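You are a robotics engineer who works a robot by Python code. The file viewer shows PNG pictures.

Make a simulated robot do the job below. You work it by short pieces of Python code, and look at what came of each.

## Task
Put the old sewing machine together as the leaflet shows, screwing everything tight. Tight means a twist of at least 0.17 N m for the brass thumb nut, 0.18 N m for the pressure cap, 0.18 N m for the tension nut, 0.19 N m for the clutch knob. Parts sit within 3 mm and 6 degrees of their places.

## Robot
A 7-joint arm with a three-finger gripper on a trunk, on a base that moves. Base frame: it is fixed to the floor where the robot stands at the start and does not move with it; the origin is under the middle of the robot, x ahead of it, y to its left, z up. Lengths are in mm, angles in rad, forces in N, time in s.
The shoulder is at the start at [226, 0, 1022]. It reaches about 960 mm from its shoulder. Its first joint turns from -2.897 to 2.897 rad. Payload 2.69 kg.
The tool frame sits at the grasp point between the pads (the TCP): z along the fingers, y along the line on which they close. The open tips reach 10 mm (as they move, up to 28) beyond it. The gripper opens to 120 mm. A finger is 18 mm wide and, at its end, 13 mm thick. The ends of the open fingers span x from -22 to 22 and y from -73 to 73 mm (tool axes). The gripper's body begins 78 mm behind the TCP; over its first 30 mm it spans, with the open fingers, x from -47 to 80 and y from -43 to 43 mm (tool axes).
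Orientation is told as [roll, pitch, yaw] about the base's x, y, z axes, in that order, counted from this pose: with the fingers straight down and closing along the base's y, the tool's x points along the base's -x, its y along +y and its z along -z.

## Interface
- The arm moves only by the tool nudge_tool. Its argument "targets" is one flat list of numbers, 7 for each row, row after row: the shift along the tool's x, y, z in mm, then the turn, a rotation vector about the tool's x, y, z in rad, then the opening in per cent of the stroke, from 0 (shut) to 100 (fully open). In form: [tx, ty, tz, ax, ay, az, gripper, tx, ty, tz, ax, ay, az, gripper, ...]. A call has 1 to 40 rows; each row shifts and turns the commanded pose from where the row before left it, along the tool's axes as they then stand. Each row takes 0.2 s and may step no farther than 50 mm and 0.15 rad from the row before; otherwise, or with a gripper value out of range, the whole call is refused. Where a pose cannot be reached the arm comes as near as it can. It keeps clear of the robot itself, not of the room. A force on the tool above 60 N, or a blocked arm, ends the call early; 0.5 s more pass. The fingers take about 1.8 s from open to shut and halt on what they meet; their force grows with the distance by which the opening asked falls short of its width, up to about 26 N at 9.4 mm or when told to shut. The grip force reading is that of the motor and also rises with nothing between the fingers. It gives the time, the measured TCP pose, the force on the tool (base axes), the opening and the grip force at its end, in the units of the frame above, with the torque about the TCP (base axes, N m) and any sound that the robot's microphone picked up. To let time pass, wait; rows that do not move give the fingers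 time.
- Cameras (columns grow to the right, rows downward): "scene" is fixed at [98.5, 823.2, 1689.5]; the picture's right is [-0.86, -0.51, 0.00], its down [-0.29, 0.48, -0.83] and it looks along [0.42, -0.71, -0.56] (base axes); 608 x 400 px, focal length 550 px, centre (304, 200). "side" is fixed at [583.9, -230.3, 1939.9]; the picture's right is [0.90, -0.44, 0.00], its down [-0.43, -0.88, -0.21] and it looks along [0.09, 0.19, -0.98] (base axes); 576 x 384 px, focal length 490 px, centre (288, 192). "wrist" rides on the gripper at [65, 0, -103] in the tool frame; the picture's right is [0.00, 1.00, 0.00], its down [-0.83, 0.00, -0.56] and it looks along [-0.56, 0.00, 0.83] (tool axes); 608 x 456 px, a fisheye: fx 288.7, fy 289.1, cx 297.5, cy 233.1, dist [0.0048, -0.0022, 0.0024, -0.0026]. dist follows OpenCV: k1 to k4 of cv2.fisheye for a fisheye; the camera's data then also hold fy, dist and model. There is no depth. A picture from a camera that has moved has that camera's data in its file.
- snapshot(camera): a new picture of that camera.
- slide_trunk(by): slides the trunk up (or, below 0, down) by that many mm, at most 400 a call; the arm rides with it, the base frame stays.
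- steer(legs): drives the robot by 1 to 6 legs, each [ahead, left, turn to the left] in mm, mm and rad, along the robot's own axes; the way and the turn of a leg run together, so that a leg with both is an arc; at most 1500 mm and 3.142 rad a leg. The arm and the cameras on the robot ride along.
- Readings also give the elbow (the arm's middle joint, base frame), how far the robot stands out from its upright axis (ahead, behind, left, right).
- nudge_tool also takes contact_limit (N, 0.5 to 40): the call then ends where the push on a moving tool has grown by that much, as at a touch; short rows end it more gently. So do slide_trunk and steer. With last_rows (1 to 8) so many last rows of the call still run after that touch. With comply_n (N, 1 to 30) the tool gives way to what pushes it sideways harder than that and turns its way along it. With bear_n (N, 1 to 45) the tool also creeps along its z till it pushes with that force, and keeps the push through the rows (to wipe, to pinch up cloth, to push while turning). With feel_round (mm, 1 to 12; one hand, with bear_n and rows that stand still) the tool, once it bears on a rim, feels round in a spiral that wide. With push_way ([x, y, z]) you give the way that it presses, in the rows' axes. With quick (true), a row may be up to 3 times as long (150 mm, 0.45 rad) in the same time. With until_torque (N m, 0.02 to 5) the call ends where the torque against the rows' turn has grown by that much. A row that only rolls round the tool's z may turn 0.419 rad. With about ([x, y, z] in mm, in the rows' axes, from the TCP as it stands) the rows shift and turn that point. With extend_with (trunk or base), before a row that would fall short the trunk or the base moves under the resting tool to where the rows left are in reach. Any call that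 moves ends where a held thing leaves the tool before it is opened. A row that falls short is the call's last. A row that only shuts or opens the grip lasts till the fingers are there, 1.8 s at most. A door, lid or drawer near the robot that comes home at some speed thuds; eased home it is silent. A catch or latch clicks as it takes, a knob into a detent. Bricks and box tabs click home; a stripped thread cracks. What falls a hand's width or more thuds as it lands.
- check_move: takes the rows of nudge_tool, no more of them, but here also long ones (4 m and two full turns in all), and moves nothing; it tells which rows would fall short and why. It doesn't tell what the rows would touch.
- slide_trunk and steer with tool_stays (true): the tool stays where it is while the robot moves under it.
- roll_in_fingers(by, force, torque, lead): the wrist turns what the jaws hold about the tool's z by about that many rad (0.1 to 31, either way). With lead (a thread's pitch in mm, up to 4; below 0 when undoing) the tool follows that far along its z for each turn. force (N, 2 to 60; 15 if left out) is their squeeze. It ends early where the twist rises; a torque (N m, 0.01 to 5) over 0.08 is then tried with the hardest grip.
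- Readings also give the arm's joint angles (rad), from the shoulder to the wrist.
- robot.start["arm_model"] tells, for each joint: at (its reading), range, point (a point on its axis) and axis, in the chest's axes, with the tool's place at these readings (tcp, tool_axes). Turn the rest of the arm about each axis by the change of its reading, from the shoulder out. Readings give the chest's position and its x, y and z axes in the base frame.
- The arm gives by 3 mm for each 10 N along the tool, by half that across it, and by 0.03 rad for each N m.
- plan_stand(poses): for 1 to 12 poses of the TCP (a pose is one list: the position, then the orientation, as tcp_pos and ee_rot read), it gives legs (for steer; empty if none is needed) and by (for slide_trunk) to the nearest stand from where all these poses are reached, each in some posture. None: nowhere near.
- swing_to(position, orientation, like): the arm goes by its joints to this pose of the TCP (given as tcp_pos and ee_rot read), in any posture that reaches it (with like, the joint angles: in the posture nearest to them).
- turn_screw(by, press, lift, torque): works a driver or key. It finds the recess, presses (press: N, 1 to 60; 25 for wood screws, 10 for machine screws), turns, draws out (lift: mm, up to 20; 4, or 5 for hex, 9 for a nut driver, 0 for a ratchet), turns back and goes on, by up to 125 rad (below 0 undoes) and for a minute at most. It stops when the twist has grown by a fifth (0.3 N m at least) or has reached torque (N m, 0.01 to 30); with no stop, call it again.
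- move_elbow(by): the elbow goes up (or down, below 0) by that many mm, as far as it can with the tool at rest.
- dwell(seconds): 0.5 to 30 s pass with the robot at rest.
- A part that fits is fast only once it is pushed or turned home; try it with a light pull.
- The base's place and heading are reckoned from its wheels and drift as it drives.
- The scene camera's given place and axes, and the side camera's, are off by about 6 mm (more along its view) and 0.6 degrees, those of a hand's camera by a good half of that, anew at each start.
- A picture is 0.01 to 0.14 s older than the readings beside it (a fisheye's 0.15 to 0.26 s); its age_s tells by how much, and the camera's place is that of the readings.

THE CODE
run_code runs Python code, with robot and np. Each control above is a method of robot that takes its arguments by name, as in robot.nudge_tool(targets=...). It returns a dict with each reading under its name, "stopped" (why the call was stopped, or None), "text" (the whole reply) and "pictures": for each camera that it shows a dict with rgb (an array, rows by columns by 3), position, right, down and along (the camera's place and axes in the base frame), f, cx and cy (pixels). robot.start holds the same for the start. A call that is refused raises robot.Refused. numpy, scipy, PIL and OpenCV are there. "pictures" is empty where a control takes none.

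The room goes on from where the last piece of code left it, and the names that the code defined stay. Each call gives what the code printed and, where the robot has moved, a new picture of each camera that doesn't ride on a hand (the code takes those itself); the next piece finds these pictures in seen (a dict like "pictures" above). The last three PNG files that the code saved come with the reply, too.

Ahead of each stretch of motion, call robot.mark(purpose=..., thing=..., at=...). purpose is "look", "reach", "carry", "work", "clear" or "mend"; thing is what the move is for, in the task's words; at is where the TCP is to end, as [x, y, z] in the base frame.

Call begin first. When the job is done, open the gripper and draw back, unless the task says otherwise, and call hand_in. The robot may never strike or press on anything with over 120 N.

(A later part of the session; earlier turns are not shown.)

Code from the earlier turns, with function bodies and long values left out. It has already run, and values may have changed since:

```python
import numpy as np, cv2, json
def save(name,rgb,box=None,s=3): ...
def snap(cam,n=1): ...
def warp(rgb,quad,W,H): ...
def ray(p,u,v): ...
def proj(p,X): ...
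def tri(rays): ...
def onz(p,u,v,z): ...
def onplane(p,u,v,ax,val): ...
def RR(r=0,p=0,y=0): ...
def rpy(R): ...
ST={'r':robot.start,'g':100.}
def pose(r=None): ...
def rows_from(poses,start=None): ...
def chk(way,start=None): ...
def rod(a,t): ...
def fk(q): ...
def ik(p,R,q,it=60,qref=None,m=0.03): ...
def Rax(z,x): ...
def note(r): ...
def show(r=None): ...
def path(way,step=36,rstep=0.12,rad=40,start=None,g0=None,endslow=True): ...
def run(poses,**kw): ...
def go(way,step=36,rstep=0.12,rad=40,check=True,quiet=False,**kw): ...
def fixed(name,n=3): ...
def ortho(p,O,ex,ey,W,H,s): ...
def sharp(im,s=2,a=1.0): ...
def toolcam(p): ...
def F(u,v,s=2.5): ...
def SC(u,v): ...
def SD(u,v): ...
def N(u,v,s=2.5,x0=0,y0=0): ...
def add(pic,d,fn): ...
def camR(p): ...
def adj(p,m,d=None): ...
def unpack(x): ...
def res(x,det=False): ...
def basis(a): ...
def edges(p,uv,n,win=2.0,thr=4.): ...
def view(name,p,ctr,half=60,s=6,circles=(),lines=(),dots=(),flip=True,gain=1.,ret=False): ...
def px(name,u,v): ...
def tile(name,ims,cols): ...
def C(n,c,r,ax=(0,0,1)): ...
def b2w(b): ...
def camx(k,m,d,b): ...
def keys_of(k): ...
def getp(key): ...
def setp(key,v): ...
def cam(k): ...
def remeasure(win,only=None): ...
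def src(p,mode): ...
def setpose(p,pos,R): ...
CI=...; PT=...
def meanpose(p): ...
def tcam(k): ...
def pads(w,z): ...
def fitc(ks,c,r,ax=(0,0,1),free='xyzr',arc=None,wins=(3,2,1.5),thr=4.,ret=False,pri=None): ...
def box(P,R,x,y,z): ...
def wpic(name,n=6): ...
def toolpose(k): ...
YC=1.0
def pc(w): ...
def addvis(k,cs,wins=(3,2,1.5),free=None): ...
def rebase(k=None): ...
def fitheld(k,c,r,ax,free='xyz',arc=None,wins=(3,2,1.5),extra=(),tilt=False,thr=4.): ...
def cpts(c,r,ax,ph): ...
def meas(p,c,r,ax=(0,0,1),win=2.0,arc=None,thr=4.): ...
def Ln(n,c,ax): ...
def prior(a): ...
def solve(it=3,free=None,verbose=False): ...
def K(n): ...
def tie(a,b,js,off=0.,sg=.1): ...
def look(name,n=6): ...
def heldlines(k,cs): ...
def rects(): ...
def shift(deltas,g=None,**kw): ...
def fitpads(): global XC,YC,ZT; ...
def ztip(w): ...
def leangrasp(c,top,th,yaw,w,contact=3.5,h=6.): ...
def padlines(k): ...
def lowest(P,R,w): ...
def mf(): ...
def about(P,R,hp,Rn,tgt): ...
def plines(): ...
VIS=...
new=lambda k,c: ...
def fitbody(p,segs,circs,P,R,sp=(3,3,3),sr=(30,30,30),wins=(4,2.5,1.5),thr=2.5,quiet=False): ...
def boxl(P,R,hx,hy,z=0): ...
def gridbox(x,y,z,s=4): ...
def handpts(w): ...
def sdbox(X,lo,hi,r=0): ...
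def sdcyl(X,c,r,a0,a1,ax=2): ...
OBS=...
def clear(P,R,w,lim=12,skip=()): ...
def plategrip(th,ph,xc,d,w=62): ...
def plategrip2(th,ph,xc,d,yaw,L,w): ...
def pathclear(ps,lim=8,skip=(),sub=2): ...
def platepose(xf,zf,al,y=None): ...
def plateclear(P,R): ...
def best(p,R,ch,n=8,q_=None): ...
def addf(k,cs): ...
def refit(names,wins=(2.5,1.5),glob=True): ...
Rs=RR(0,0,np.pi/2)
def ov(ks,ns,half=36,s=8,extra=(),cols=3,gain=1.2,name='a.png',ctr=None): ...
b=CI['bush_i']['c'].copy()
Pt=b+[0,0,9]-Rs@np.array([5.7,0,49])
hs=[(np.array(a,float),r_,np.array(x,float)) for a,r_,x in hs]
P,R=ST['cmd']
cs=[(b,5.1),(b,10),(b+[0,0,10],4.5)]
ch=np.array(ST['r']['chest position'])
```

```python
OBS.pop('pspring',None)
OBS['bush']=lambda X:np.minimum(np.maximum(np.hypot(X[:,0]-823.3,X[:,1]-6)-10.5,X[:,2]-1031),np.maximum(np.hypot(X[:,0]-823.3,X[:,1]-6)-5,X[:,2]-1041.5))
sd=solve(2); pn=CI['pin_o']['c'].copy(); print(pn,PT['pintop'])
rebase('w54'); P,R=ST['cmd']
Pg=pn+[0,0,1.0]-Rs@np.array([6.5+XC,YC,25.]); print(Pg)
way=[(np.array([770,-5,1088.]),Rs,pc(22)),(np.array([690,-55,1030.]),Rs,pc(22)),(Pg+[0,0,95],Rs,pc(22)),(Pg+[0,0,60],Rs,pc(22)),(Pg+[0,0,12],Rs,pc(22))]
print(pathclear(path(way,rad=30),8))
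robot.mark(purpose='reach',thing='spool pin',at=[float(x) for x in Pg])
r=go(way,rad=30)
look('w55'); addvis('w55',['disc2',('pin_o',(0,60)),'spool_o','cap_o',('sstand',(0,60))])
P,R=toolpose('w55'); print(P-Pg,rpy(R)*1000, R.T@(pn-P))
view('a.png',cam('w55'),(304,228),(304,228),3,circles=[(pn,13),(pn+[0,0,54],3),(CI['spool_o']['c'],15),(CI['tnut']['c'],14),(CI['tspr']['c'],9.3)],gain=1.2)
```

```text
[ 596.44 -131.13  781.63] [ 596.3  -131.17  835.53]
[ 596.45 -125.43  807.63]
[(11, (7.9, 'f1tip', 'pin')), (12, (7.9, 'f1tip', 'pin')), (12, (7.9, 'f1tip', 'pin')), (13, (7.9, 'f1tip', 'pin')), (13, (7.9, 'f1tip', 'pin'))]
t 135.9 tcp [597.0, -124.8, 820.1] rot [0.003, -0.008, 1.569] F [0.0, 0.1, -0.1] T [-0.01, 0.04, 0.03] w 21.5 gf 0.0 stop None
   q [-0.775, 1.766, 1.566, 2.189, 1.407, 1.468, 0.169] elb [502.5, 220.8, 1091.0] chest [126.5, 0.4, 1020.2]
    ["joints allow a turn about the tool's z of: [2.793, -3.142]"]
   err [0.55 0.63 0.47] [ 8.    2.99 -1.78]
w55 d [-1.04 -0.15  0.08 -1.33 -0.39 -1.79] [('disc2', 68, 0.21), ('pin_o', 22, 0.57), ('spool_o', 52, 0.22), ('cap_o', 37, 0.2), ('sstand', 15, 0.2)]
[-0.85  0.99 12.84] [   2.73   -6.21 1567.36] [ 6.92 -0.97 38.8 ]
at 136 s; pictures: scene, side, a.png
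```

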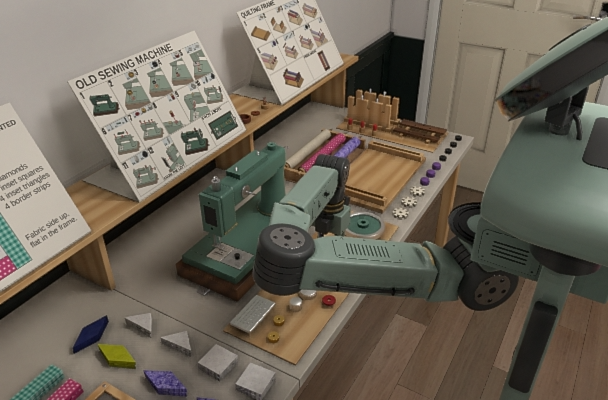

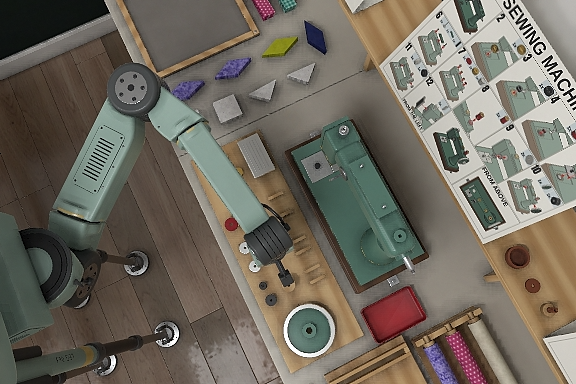

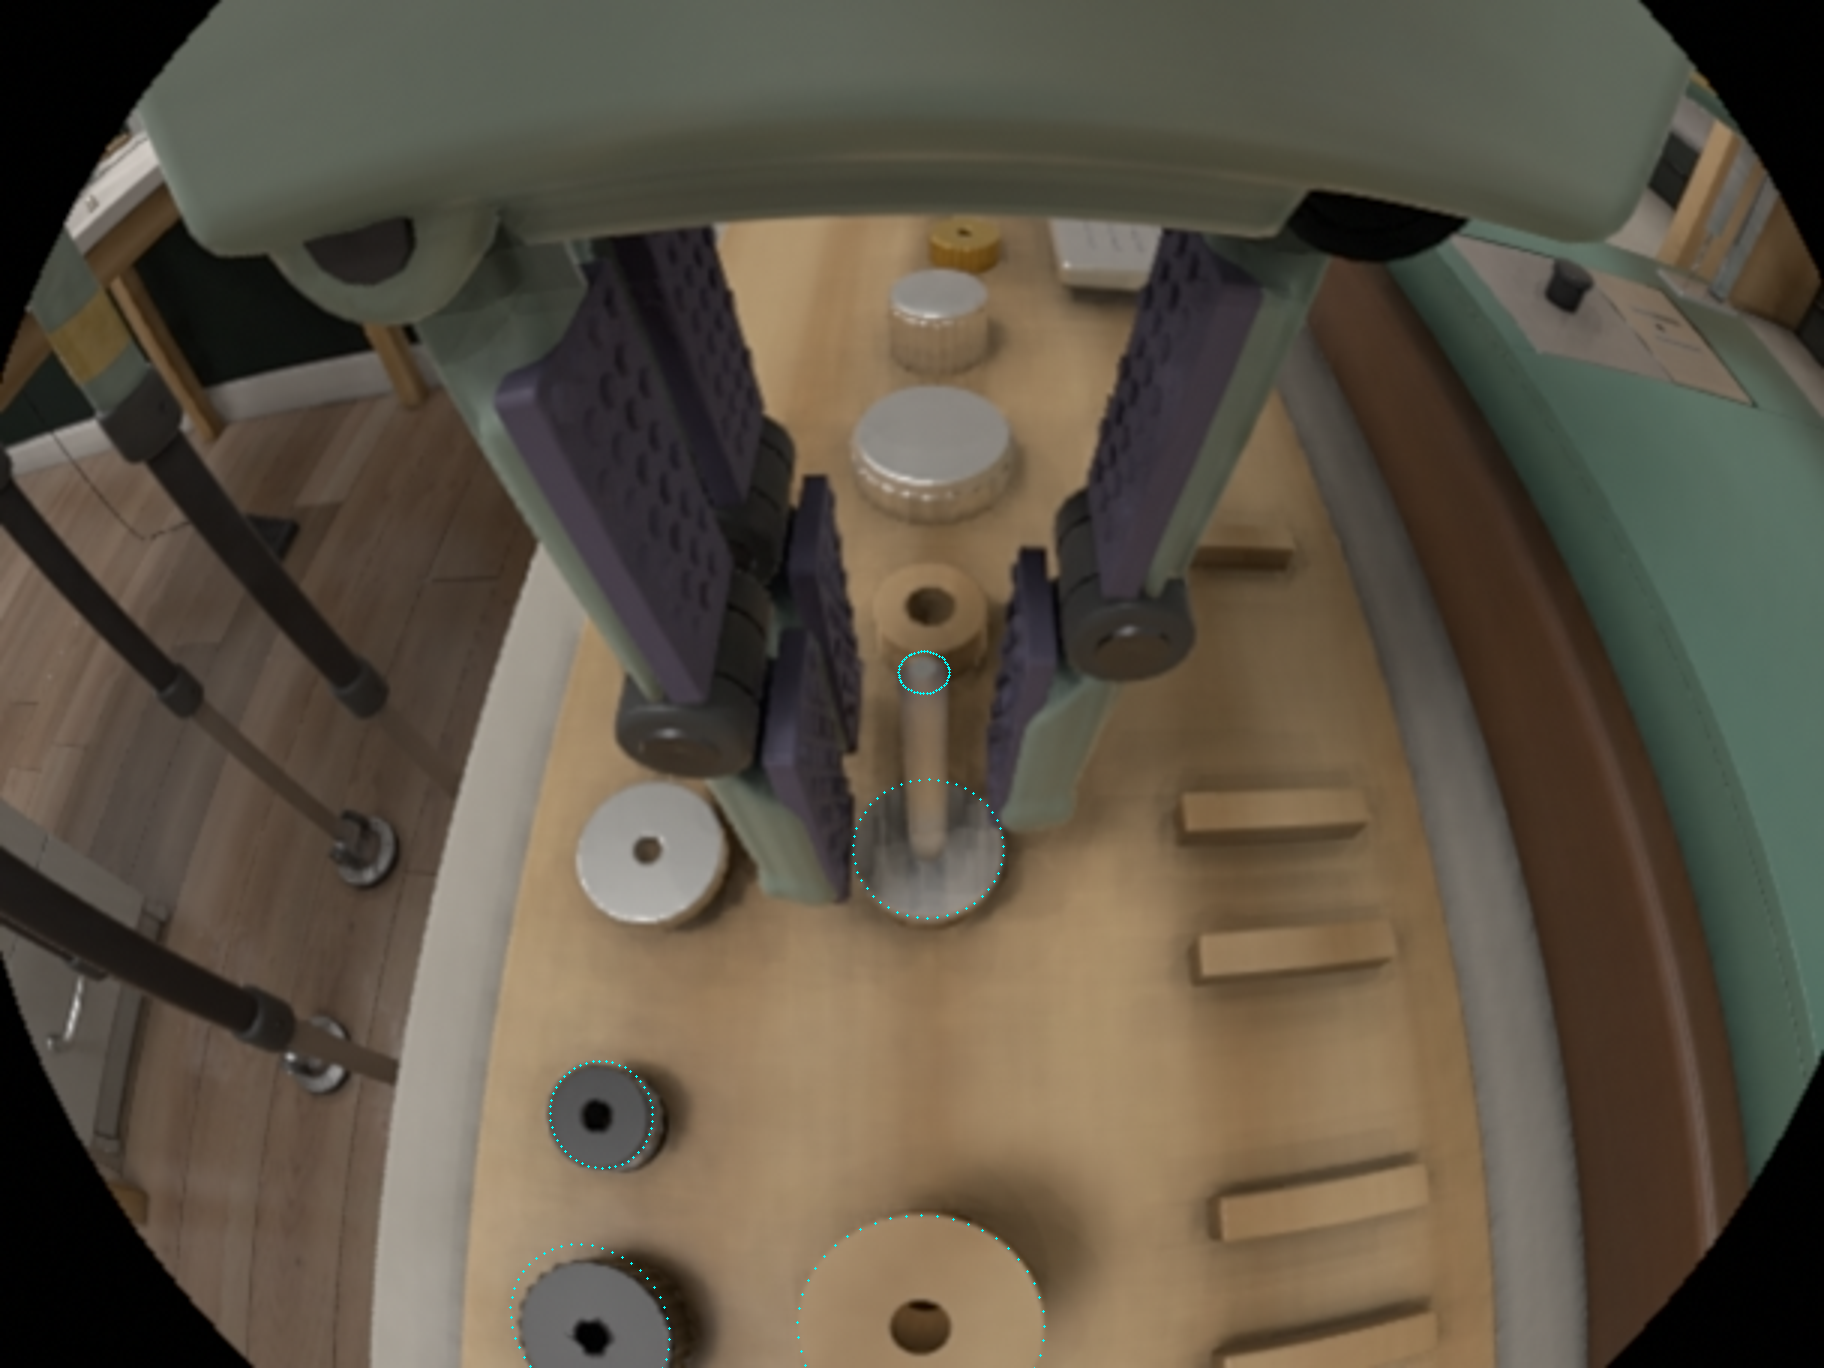

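```python
addvis('w55',['clutch_o','spool_h'])
rebase('w55'); P,R=ST['cmd']; print(P-Pg)
r=go([(Pg+[0,0,4],Rs,pc(18)),(Pg,Rs,pc(14))],step=8,contact_limit=3)
look('w56'); addvis('w56',['disc2',('pin_o',(0,40)),'spool_o','spool_h','cap_o','clutch_o'])
P,R=toolpose('w56'); print(P-Pg,rpy(R)*1000, R.T@(pn-P))
view('a.png',cam('w56'),pn,(80,90),6,circles=[(pn,13),(pn+[0,0,54],3)],gain=1.2)
```

```text
w55 d [-0.98 -0.15  0.25 -1.84 -0.16 -1.83] [('disc2', 67, 0.17), ('pin_o', 22, 0.64), ('spool_o', 53, 0.15), ('cap_o', 37, 0.22), ('sstand', 15, 0.18), ('clutch_o', 62, 0.17), ('spool_h', 28, 0.09)]
[-0.82  0.93 12.98]
t 137.9 tcp [597.6, -125.2, 808.6] rot [0.001, -0.001, 1.567] F [0.1, -0.9, 0.6] T [0.0, 0.04, 0.02] w 13.6 gf 0.1 stop stopped in row 3: the force on the tool changed by as much as was asked; the commanded pose now lies on the row's line, as far along as the tool got
   q [-0.771, 1.752, 1.593, 2.189, 1.435, 1.45, 0.168] elb [503.2, 220.1, 1083.9] chest [126.5, 0.4, 1020.2]
    ["joints allow a turn about the tool's z of: [2.793, -3.142]", "stopped in row 3: the force on the tool changed by as much as was asked; the commanded pose now lies on the row's line, as far along as the tool got"]
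   err [0. 0. 0.] [0. 0. 0.]
w56 d [-0.26 -0.26  0.31 -0.81 -1.23 -0.66] [('disc2', 73, 0.28), ('pin_o', 10, 1.33), ('spool_o', 47, 0.14), ('spool_h', 23, 0.14), ('cap_o', 37, 0.18), ('clutch_o', 65, 0.28)]
[0.88 0.36 1.11] [  -0.46   -0.91 1566.61] [ 6.09  0.88 27.11]
at 138 s; pictures: scene, side, a.png
```

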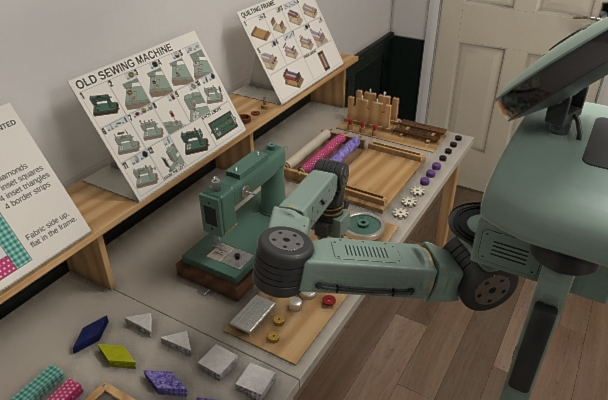

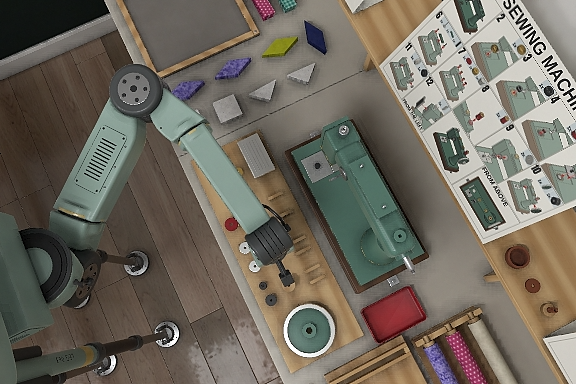

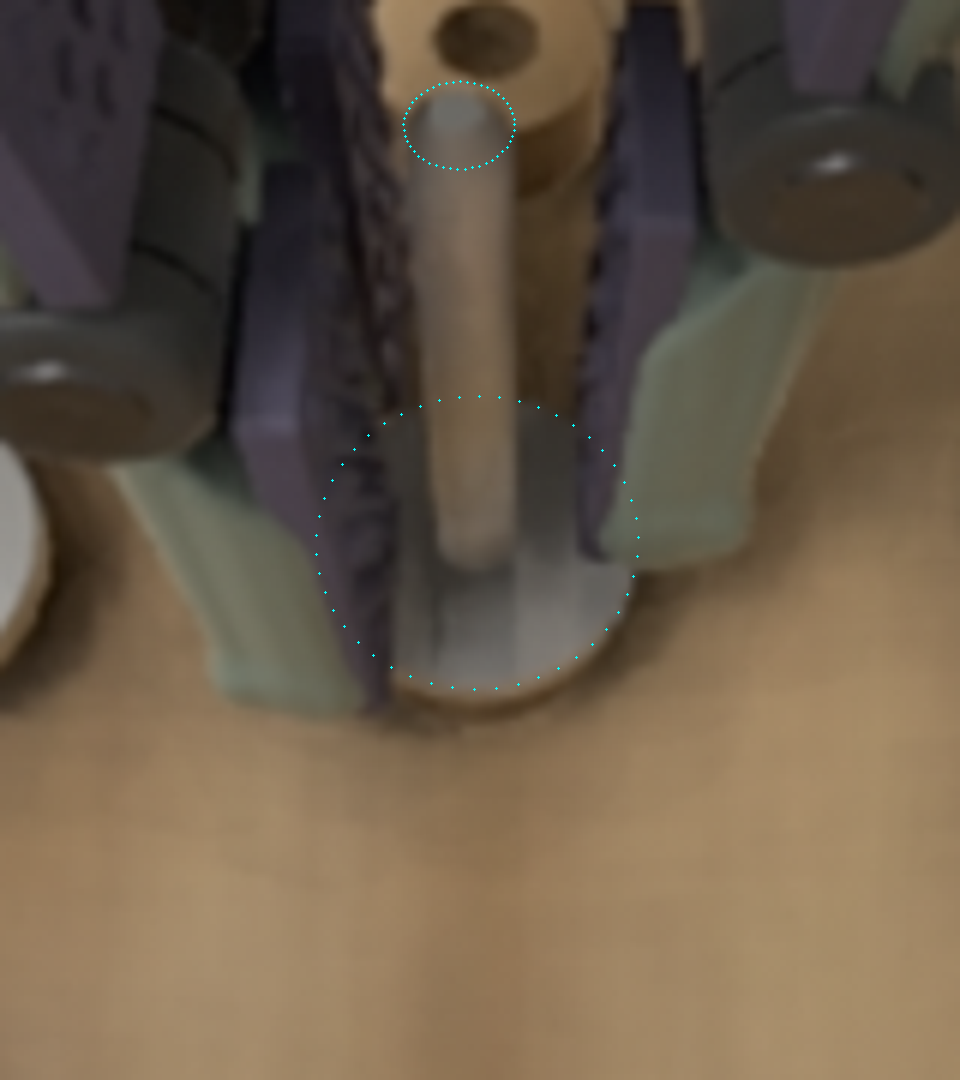

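```python
VIS[:]=[v for v in VIS if v[:2] not in (('w56','pin_o'),('w55','pin_o'))]
rebase('w56')
r=shift([(-.5,-.2,0,pc(10)),(0,0,0,0)])
look('w57'); print(mf()); addvis('w57',['disc2','spool_o','spool_h'])
P,R=toolpose('w57'); print(P-Pg,rpy(R)*1000, R.T@(pn-P))
view('a.png',cam('w57'),pn,(80,90),6,circles=[(pn,13),(pn+[0,0,54],3)],gain=1.2)
bs=PT['spoolhole'].copy(); print(bs)
Ph=np.array([823.4,-224.3+5.7,1088.])
way=[(P+[0,0,60],R,0),(np.array([655,-150,1020.]),Rs,0),(np.array([735,-185,1090.]),Rs,0),(Ph,Rs,0)]
ST['cmd']=(P,R)
print(pathclear(path(way),8,skip=('pin',))); print(robot.check_move(targets=rows_from(path(way)))['text'])
```

```text
t 139.5 tcp [597.4, -124.2, 808.5] rot [0.001, -0.001, 1.567] F [0.4, -0.2, 0.8] T [0.01, 0.0, -0.01] w 6.2 gf 25.0 stop None
   q [-0.775, 1.751, 1.595, 2.192, 1.436, 1.449, 0.168] elb [504.0, 223.5, 1082.1] chest [126.5, 0.4, 1020.2]
    ["joints allow a turn about the tool's z of: [2.793, -3.142]"]
[0.13 0.08 0.64]
w57 d [-0.73 -0.6  -0.32  0.17 -0.32 -2.69] [('disc2', 74, 0.16), ('spool_o', 47, 0.13), ('spool_h', 21, 0.11)]
[0.36 1.05 0.23] [   0.69   -1.08 1565.05] [ 6.78  0.31 26.22]
[ 823.24 -224.49 1018.  ]
[]
every row is in reach
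at 140 s; pictures: scene, side, a.png
```

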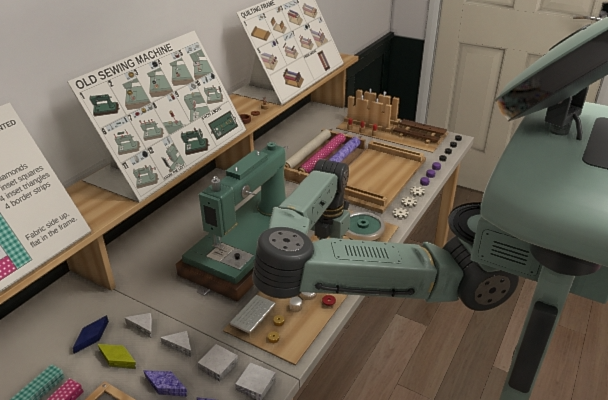

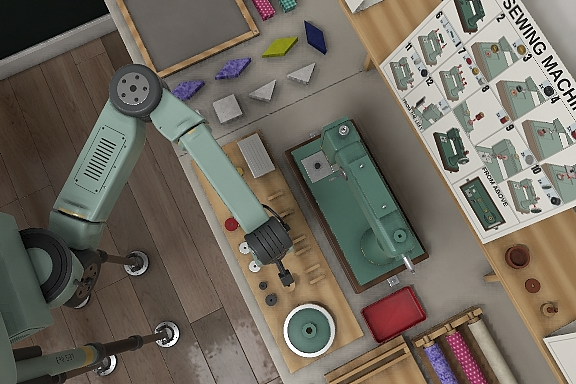

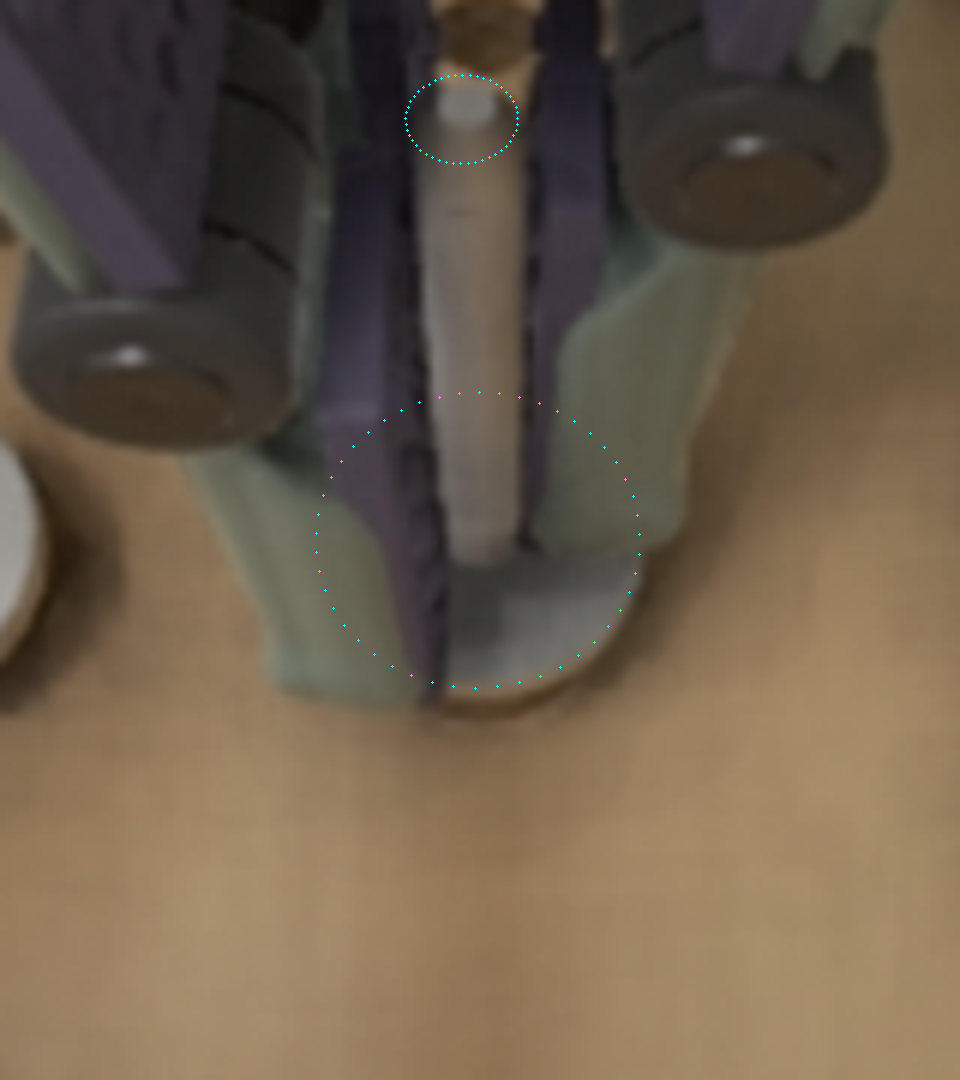

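```python
OBS.pop('pin',None)
Ph=np.array([823.4,-224.3+6.8,1090.])
robot.mark(purpose='carry',thing='spool pin',at=[823.4,-217.5,1048.])
r=shift([(0,-.3,5),(0,0,10)])
way[-1]=(Ph,Rs,0)
r=go(way)
look('w58'); print(mf()); fixed('f58')
view('a.png',cam('w58'),(304,228),(304,228),3,circles=[(b,10),(CI['st1']['c'],2),(CI['st2']['c'],2),(bs,12),(bs,3.5)],gain=1.2)
```

```text
t 140.8 tcp [597.8, -125.3, 823.6] rot [0.001, -0.001, 1.567] F [0.0, -0.5, 0.0] T [0.02, 0.03, -0.03] w 6.2 gf 1.4 stop None
   q [-0.777, 1.77, 1.559, 2.187, 1.401, 1.468, 0.171] elb [502.8, 220.7, 1091.9] chest [126.5, 0.4, 1020.2]
    ["joints allow a turn about the tool's z of: [2.793, -3.142]"]
t 143.9 tcp [823.7, -216.2, 1092.3] rot [-0.001, 0.005, 1.575] F [0.6, -0.3, -0.6] T [0.02, 0.02, -0.01] w 6.2 gf 25.0 stop None
   q [-0.003, 2.035, 1.536, 0.627, 1.307, 1.96, 0.881] elb [545.9, -36.1, 1182.3] chest [126.5, 0.5, 1020.2]
    ["joints allow a turn about the tool's z of: [2.094, -3.84]"]
   err [0.3 1.3 2.3] [-5.   -1.01  4.21]
[ 0.26  0.1  -0.24]
at 144 s; pictures: scene, side, a.png
```

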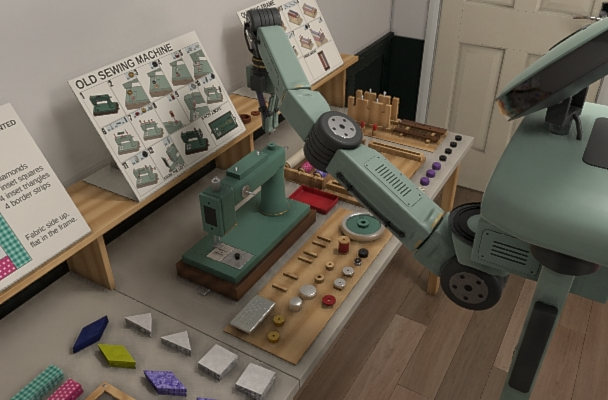

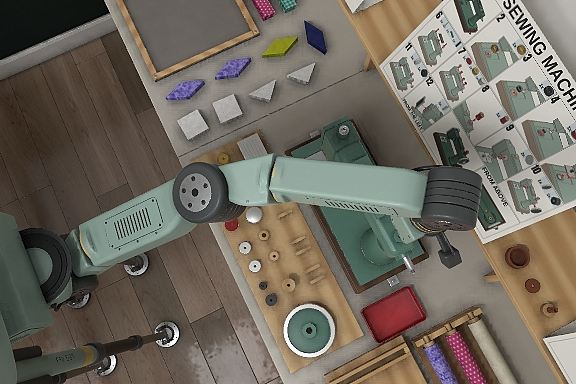

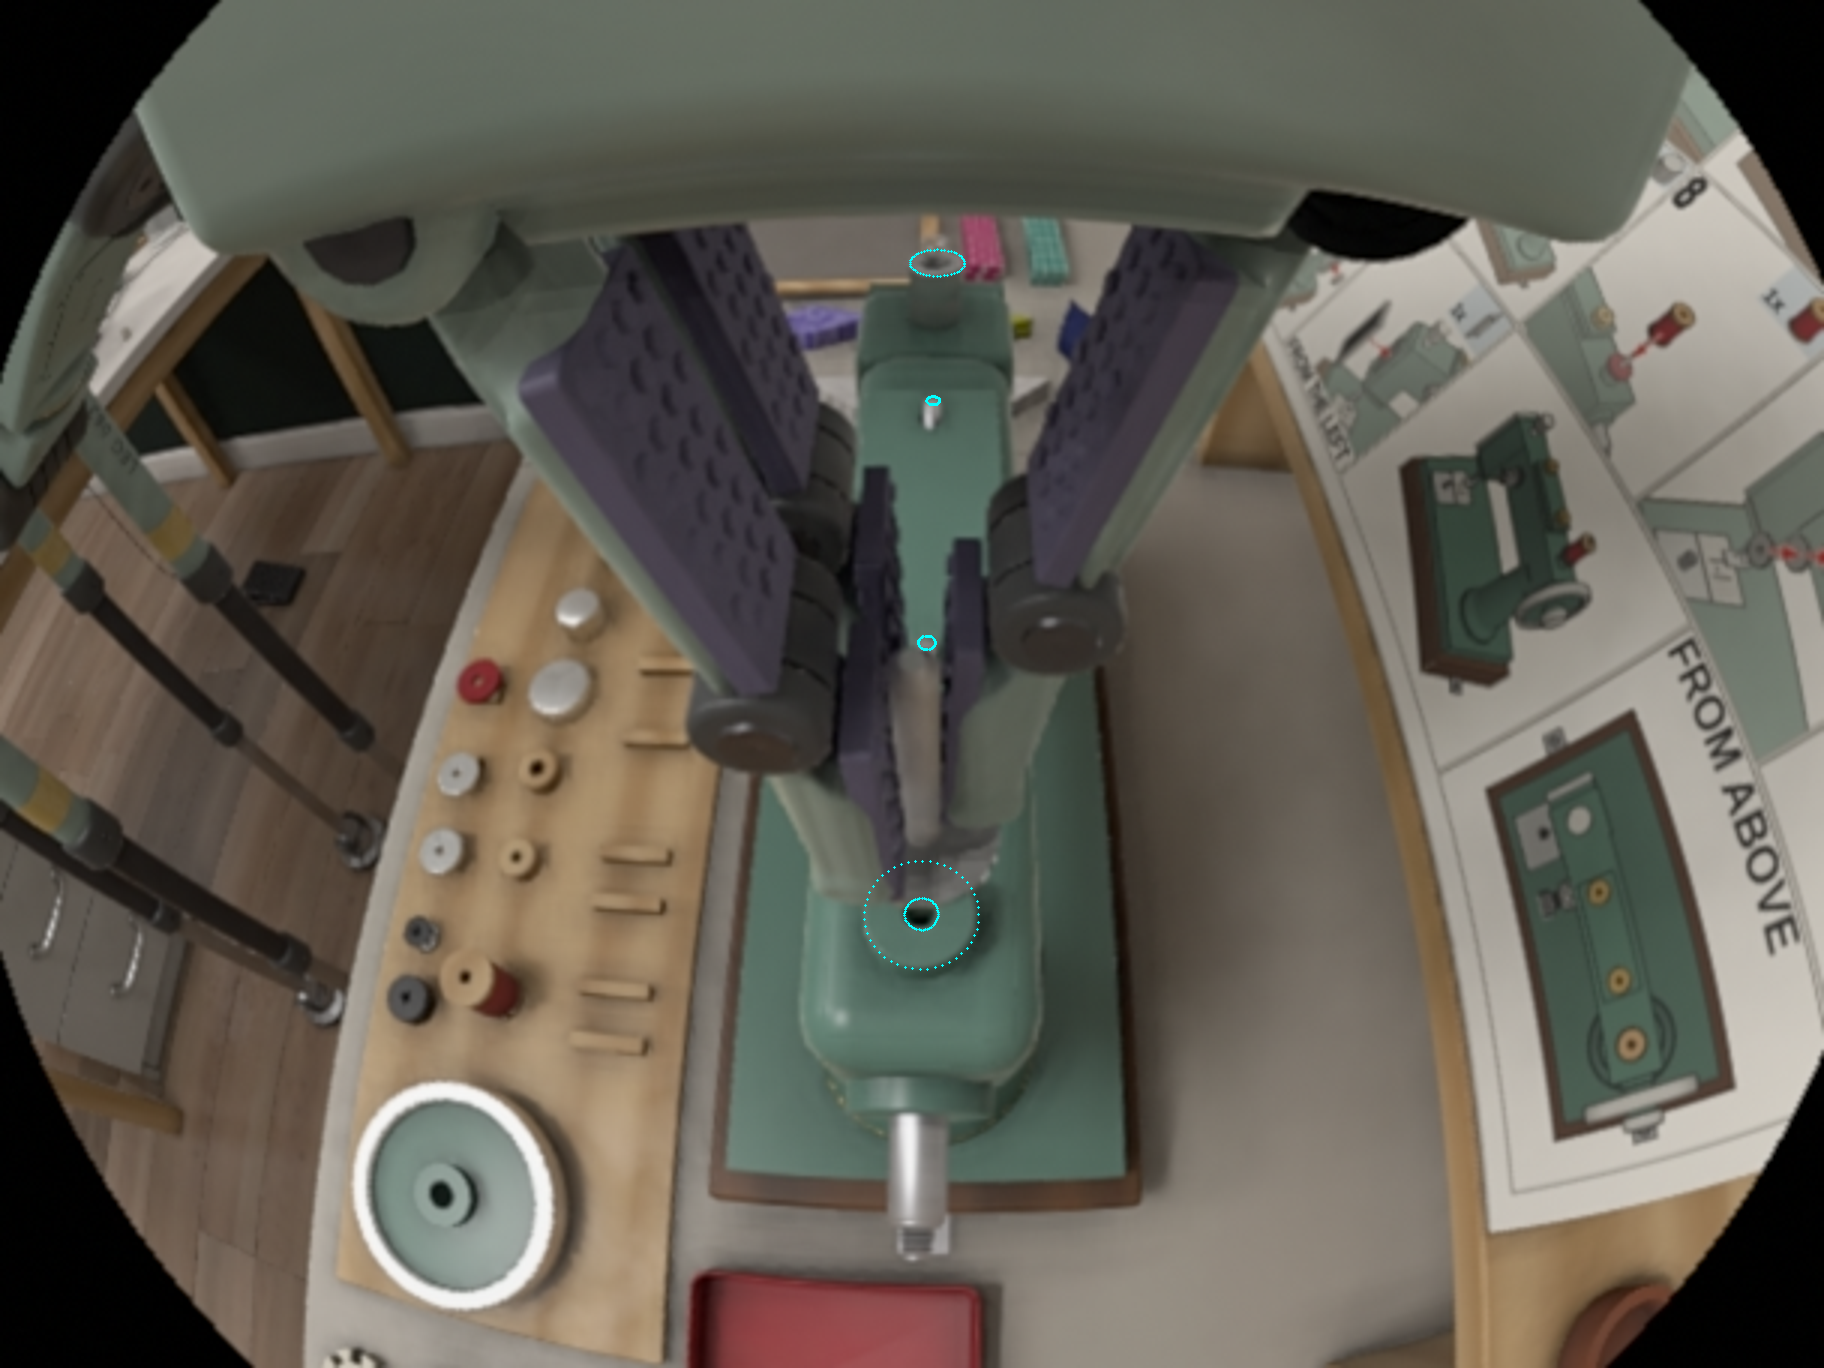

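```python
C('boss_o',bs,12); C('boss_i',bs,3.5)
addvis('w58',['felt','disc1','disc2','spool_o','hub_o','hub_h','st1',('bush_o',(0,70))])
P,R=toolpose('w58'); print(P,rpy(R)*1000)
ims=[]
for i in range(3):
    p=dict(tcam('w58')); p['rgb']=snap('wrist',1)['rgb']; ims.append(view('x',p,[6.8,0,15],(40,70),7,ret=True,gain=1.4))
hs=[([6.8,0.1,26.2],13),([6.8,0.1,26.2],3),([6.8,0.1,-28],3)]
ims.append(view('x',tcam('w58'),[6.8,0,15],(40,70),7,ret=True,gain=1.4,circles=[(np.array(a,float),r_) for a,r_ in hs]))
tile('a.png',ims,4)
cs=[(P+R@np.array(a),r_) for a,r_ in hs]+[(bs,12),(P+R@np.array([6.8,.1,40]),3)]
tile('b.png',[view('x',cam(k),bs+[0,0,35],(24,30),14,circles=c_,ret=True,gain=1.2) for c_ in ((),cs) for k in ('f58_scene',)],2)
```

```text
w58 d [ 0.39  1.06  0.08 -0.65 -0.17 -0.1 ] [('felt', 21, 0.16), ('disc1', 20, 0.12), ('disc2', 21, 0.13), ('spool_o', 27, 0.27), ('hub_o', 29, 0.13), ('hub_h', 13, 0.35), ('st1', 9, 0.27), ('bush_o', 7, 0.28)]
[ 824.26 -215.01 1092.03] [  -0.22    5.68 1577.74]
at 144 s; pictures: b.png
```

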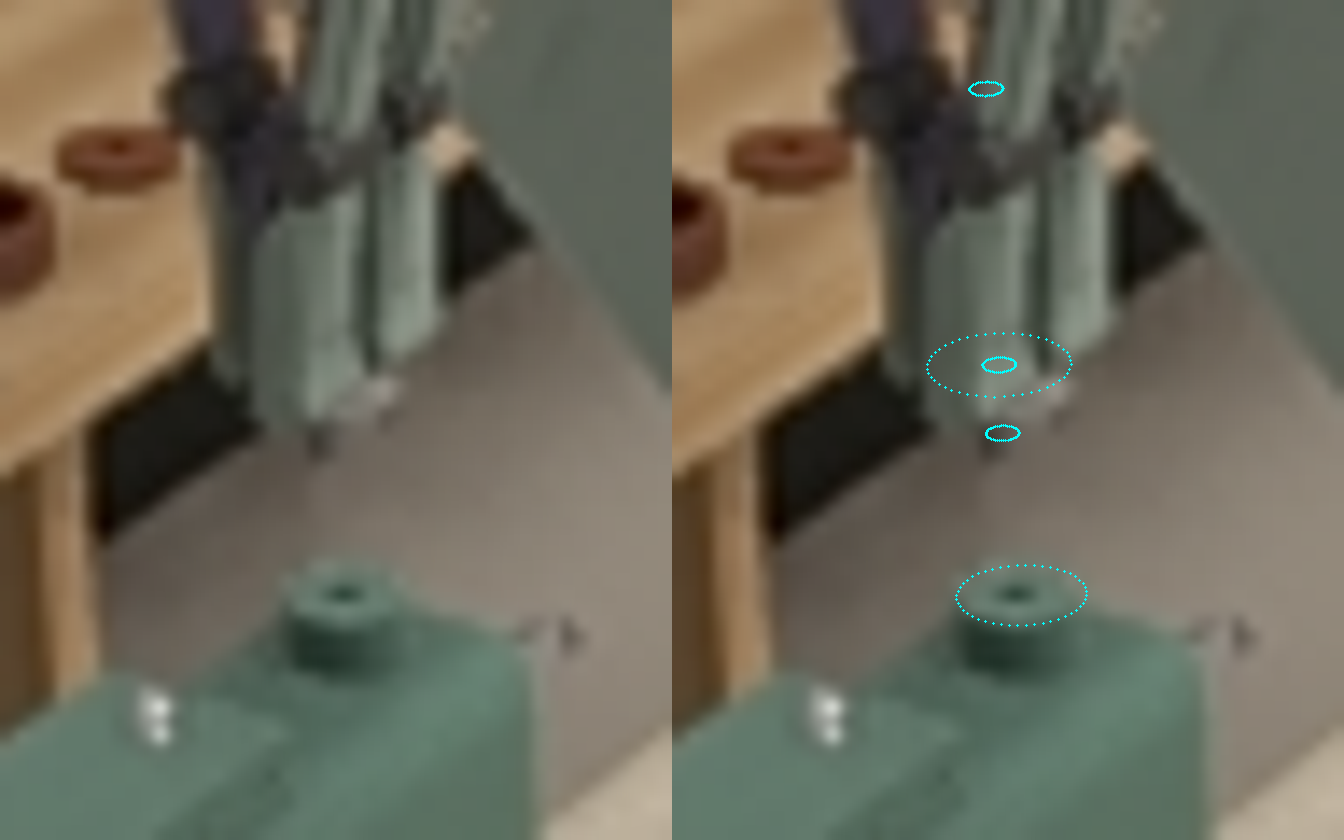

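```python
tile('a.png',[ims[0],ims[1],ims[3]],3)
print([np.abs(ims[0].astype(float)-i).mean() for i in ims])
tile('b.png',[view('x',tcam(k),[6.8,0,15],(40,70),7,ret=True,gain=1.4,circles=[(np.array(a,float),r_) for a,r_ in hs]) for k in ('w57','w58')],2)
```

```text
[np.float64(0.0), np.float64(6.707518828960155), np.float64(2.9032592322643342), np.float64(1.309586977648202)]
at 144 s; pictures: a.png, b.png
```

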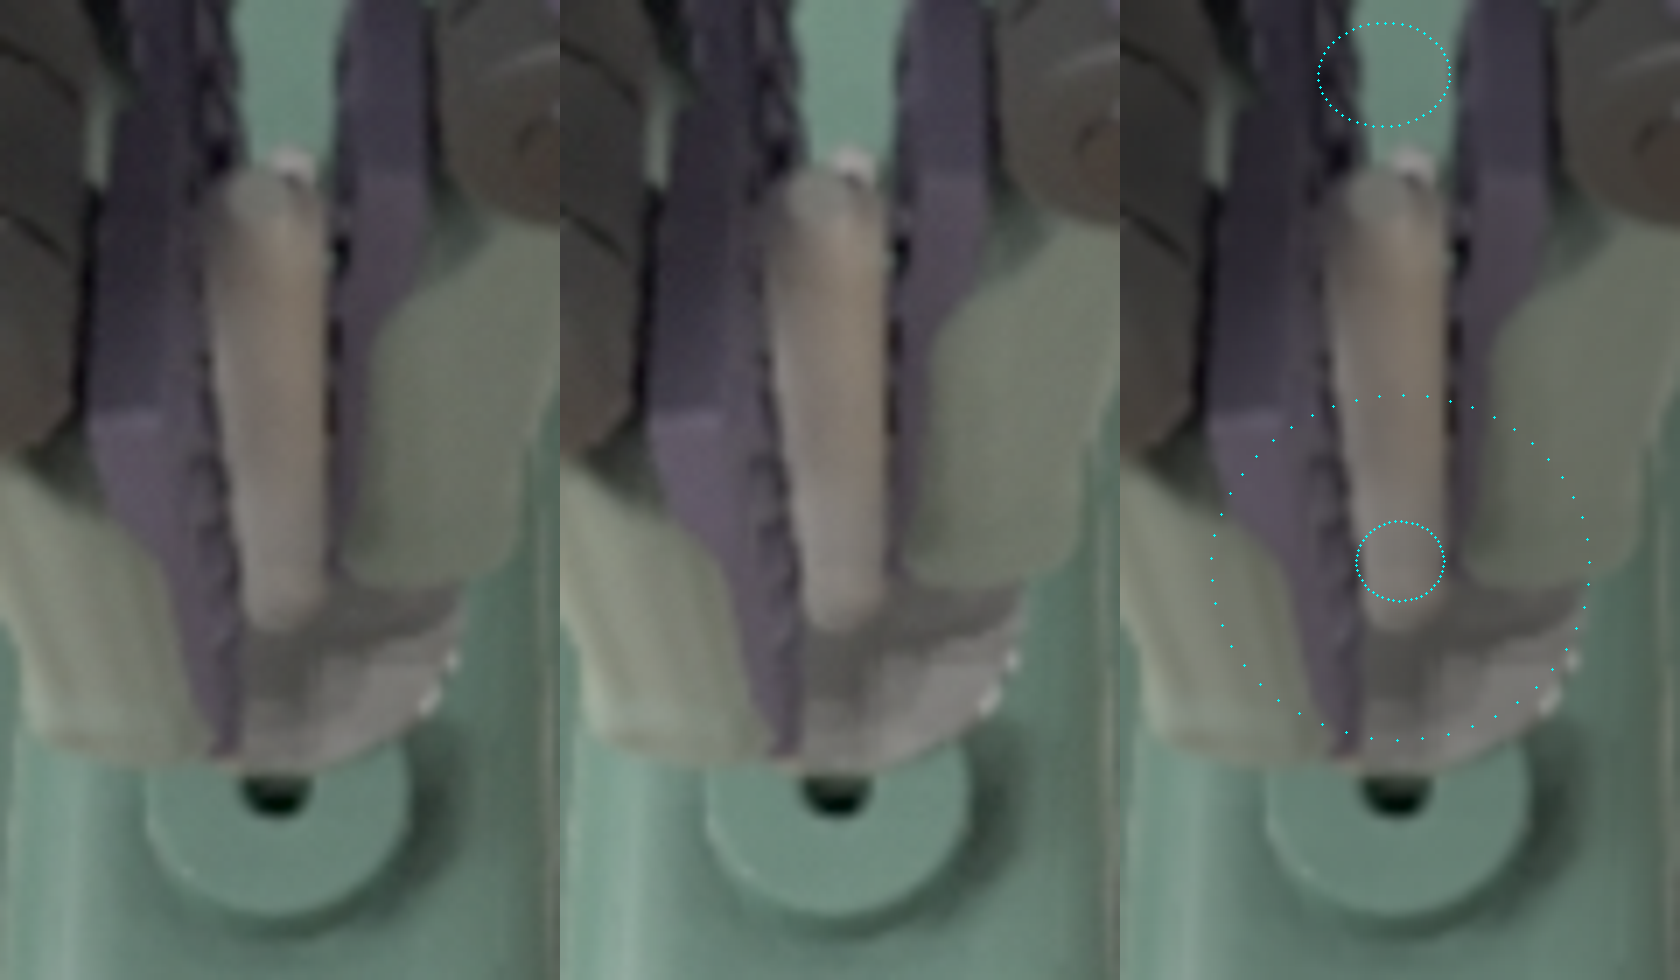

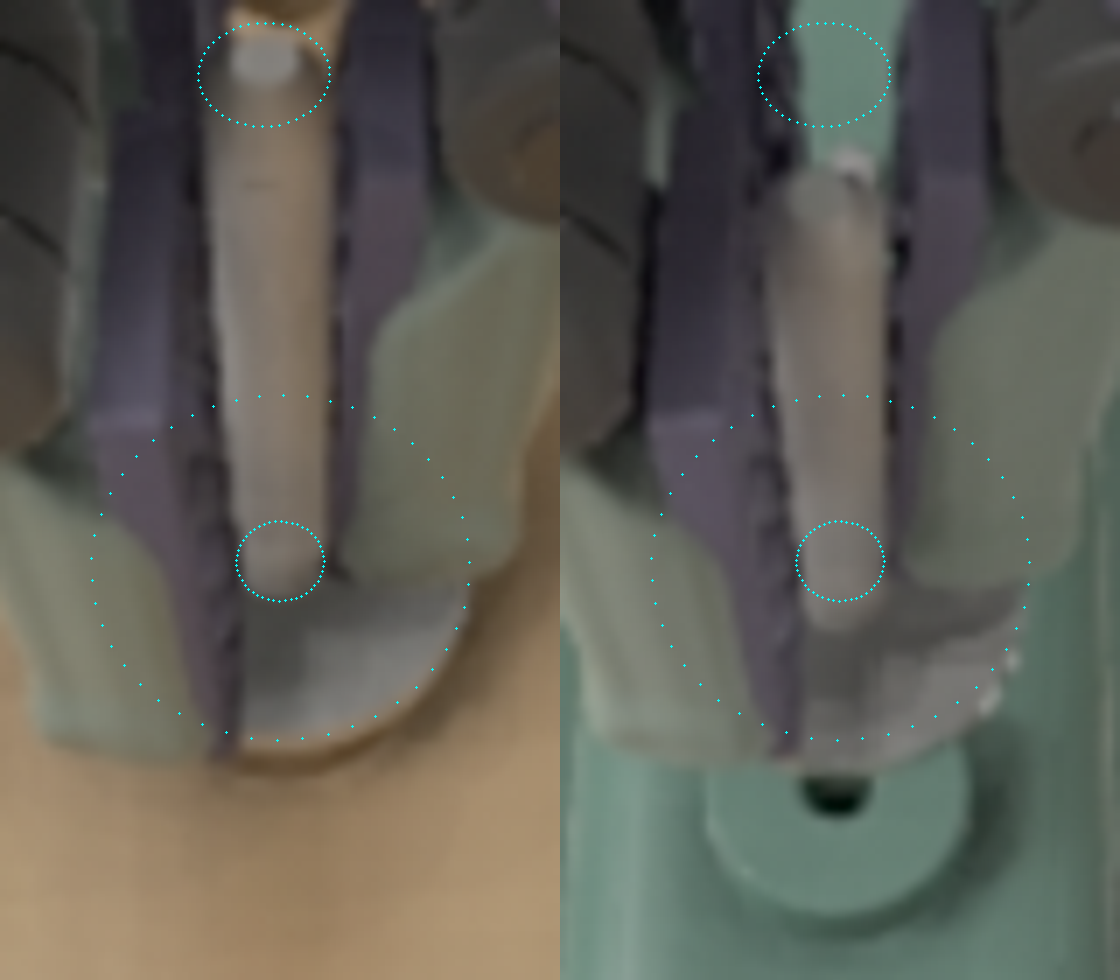

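```python
view('a.png',tcam('w58'),[6.8,0,15],(40,58),14,gain=1.6)
view('b.png',tcam('w57'),[6.8,0,15],(40,68),11,gain=1.6)
view('c.png',cam('f58_scene'),bs+[0,0,35],(18,18),36,gain=1.5)
```

```text
at 144 s; pictures: a.png, b.png, c.png
```

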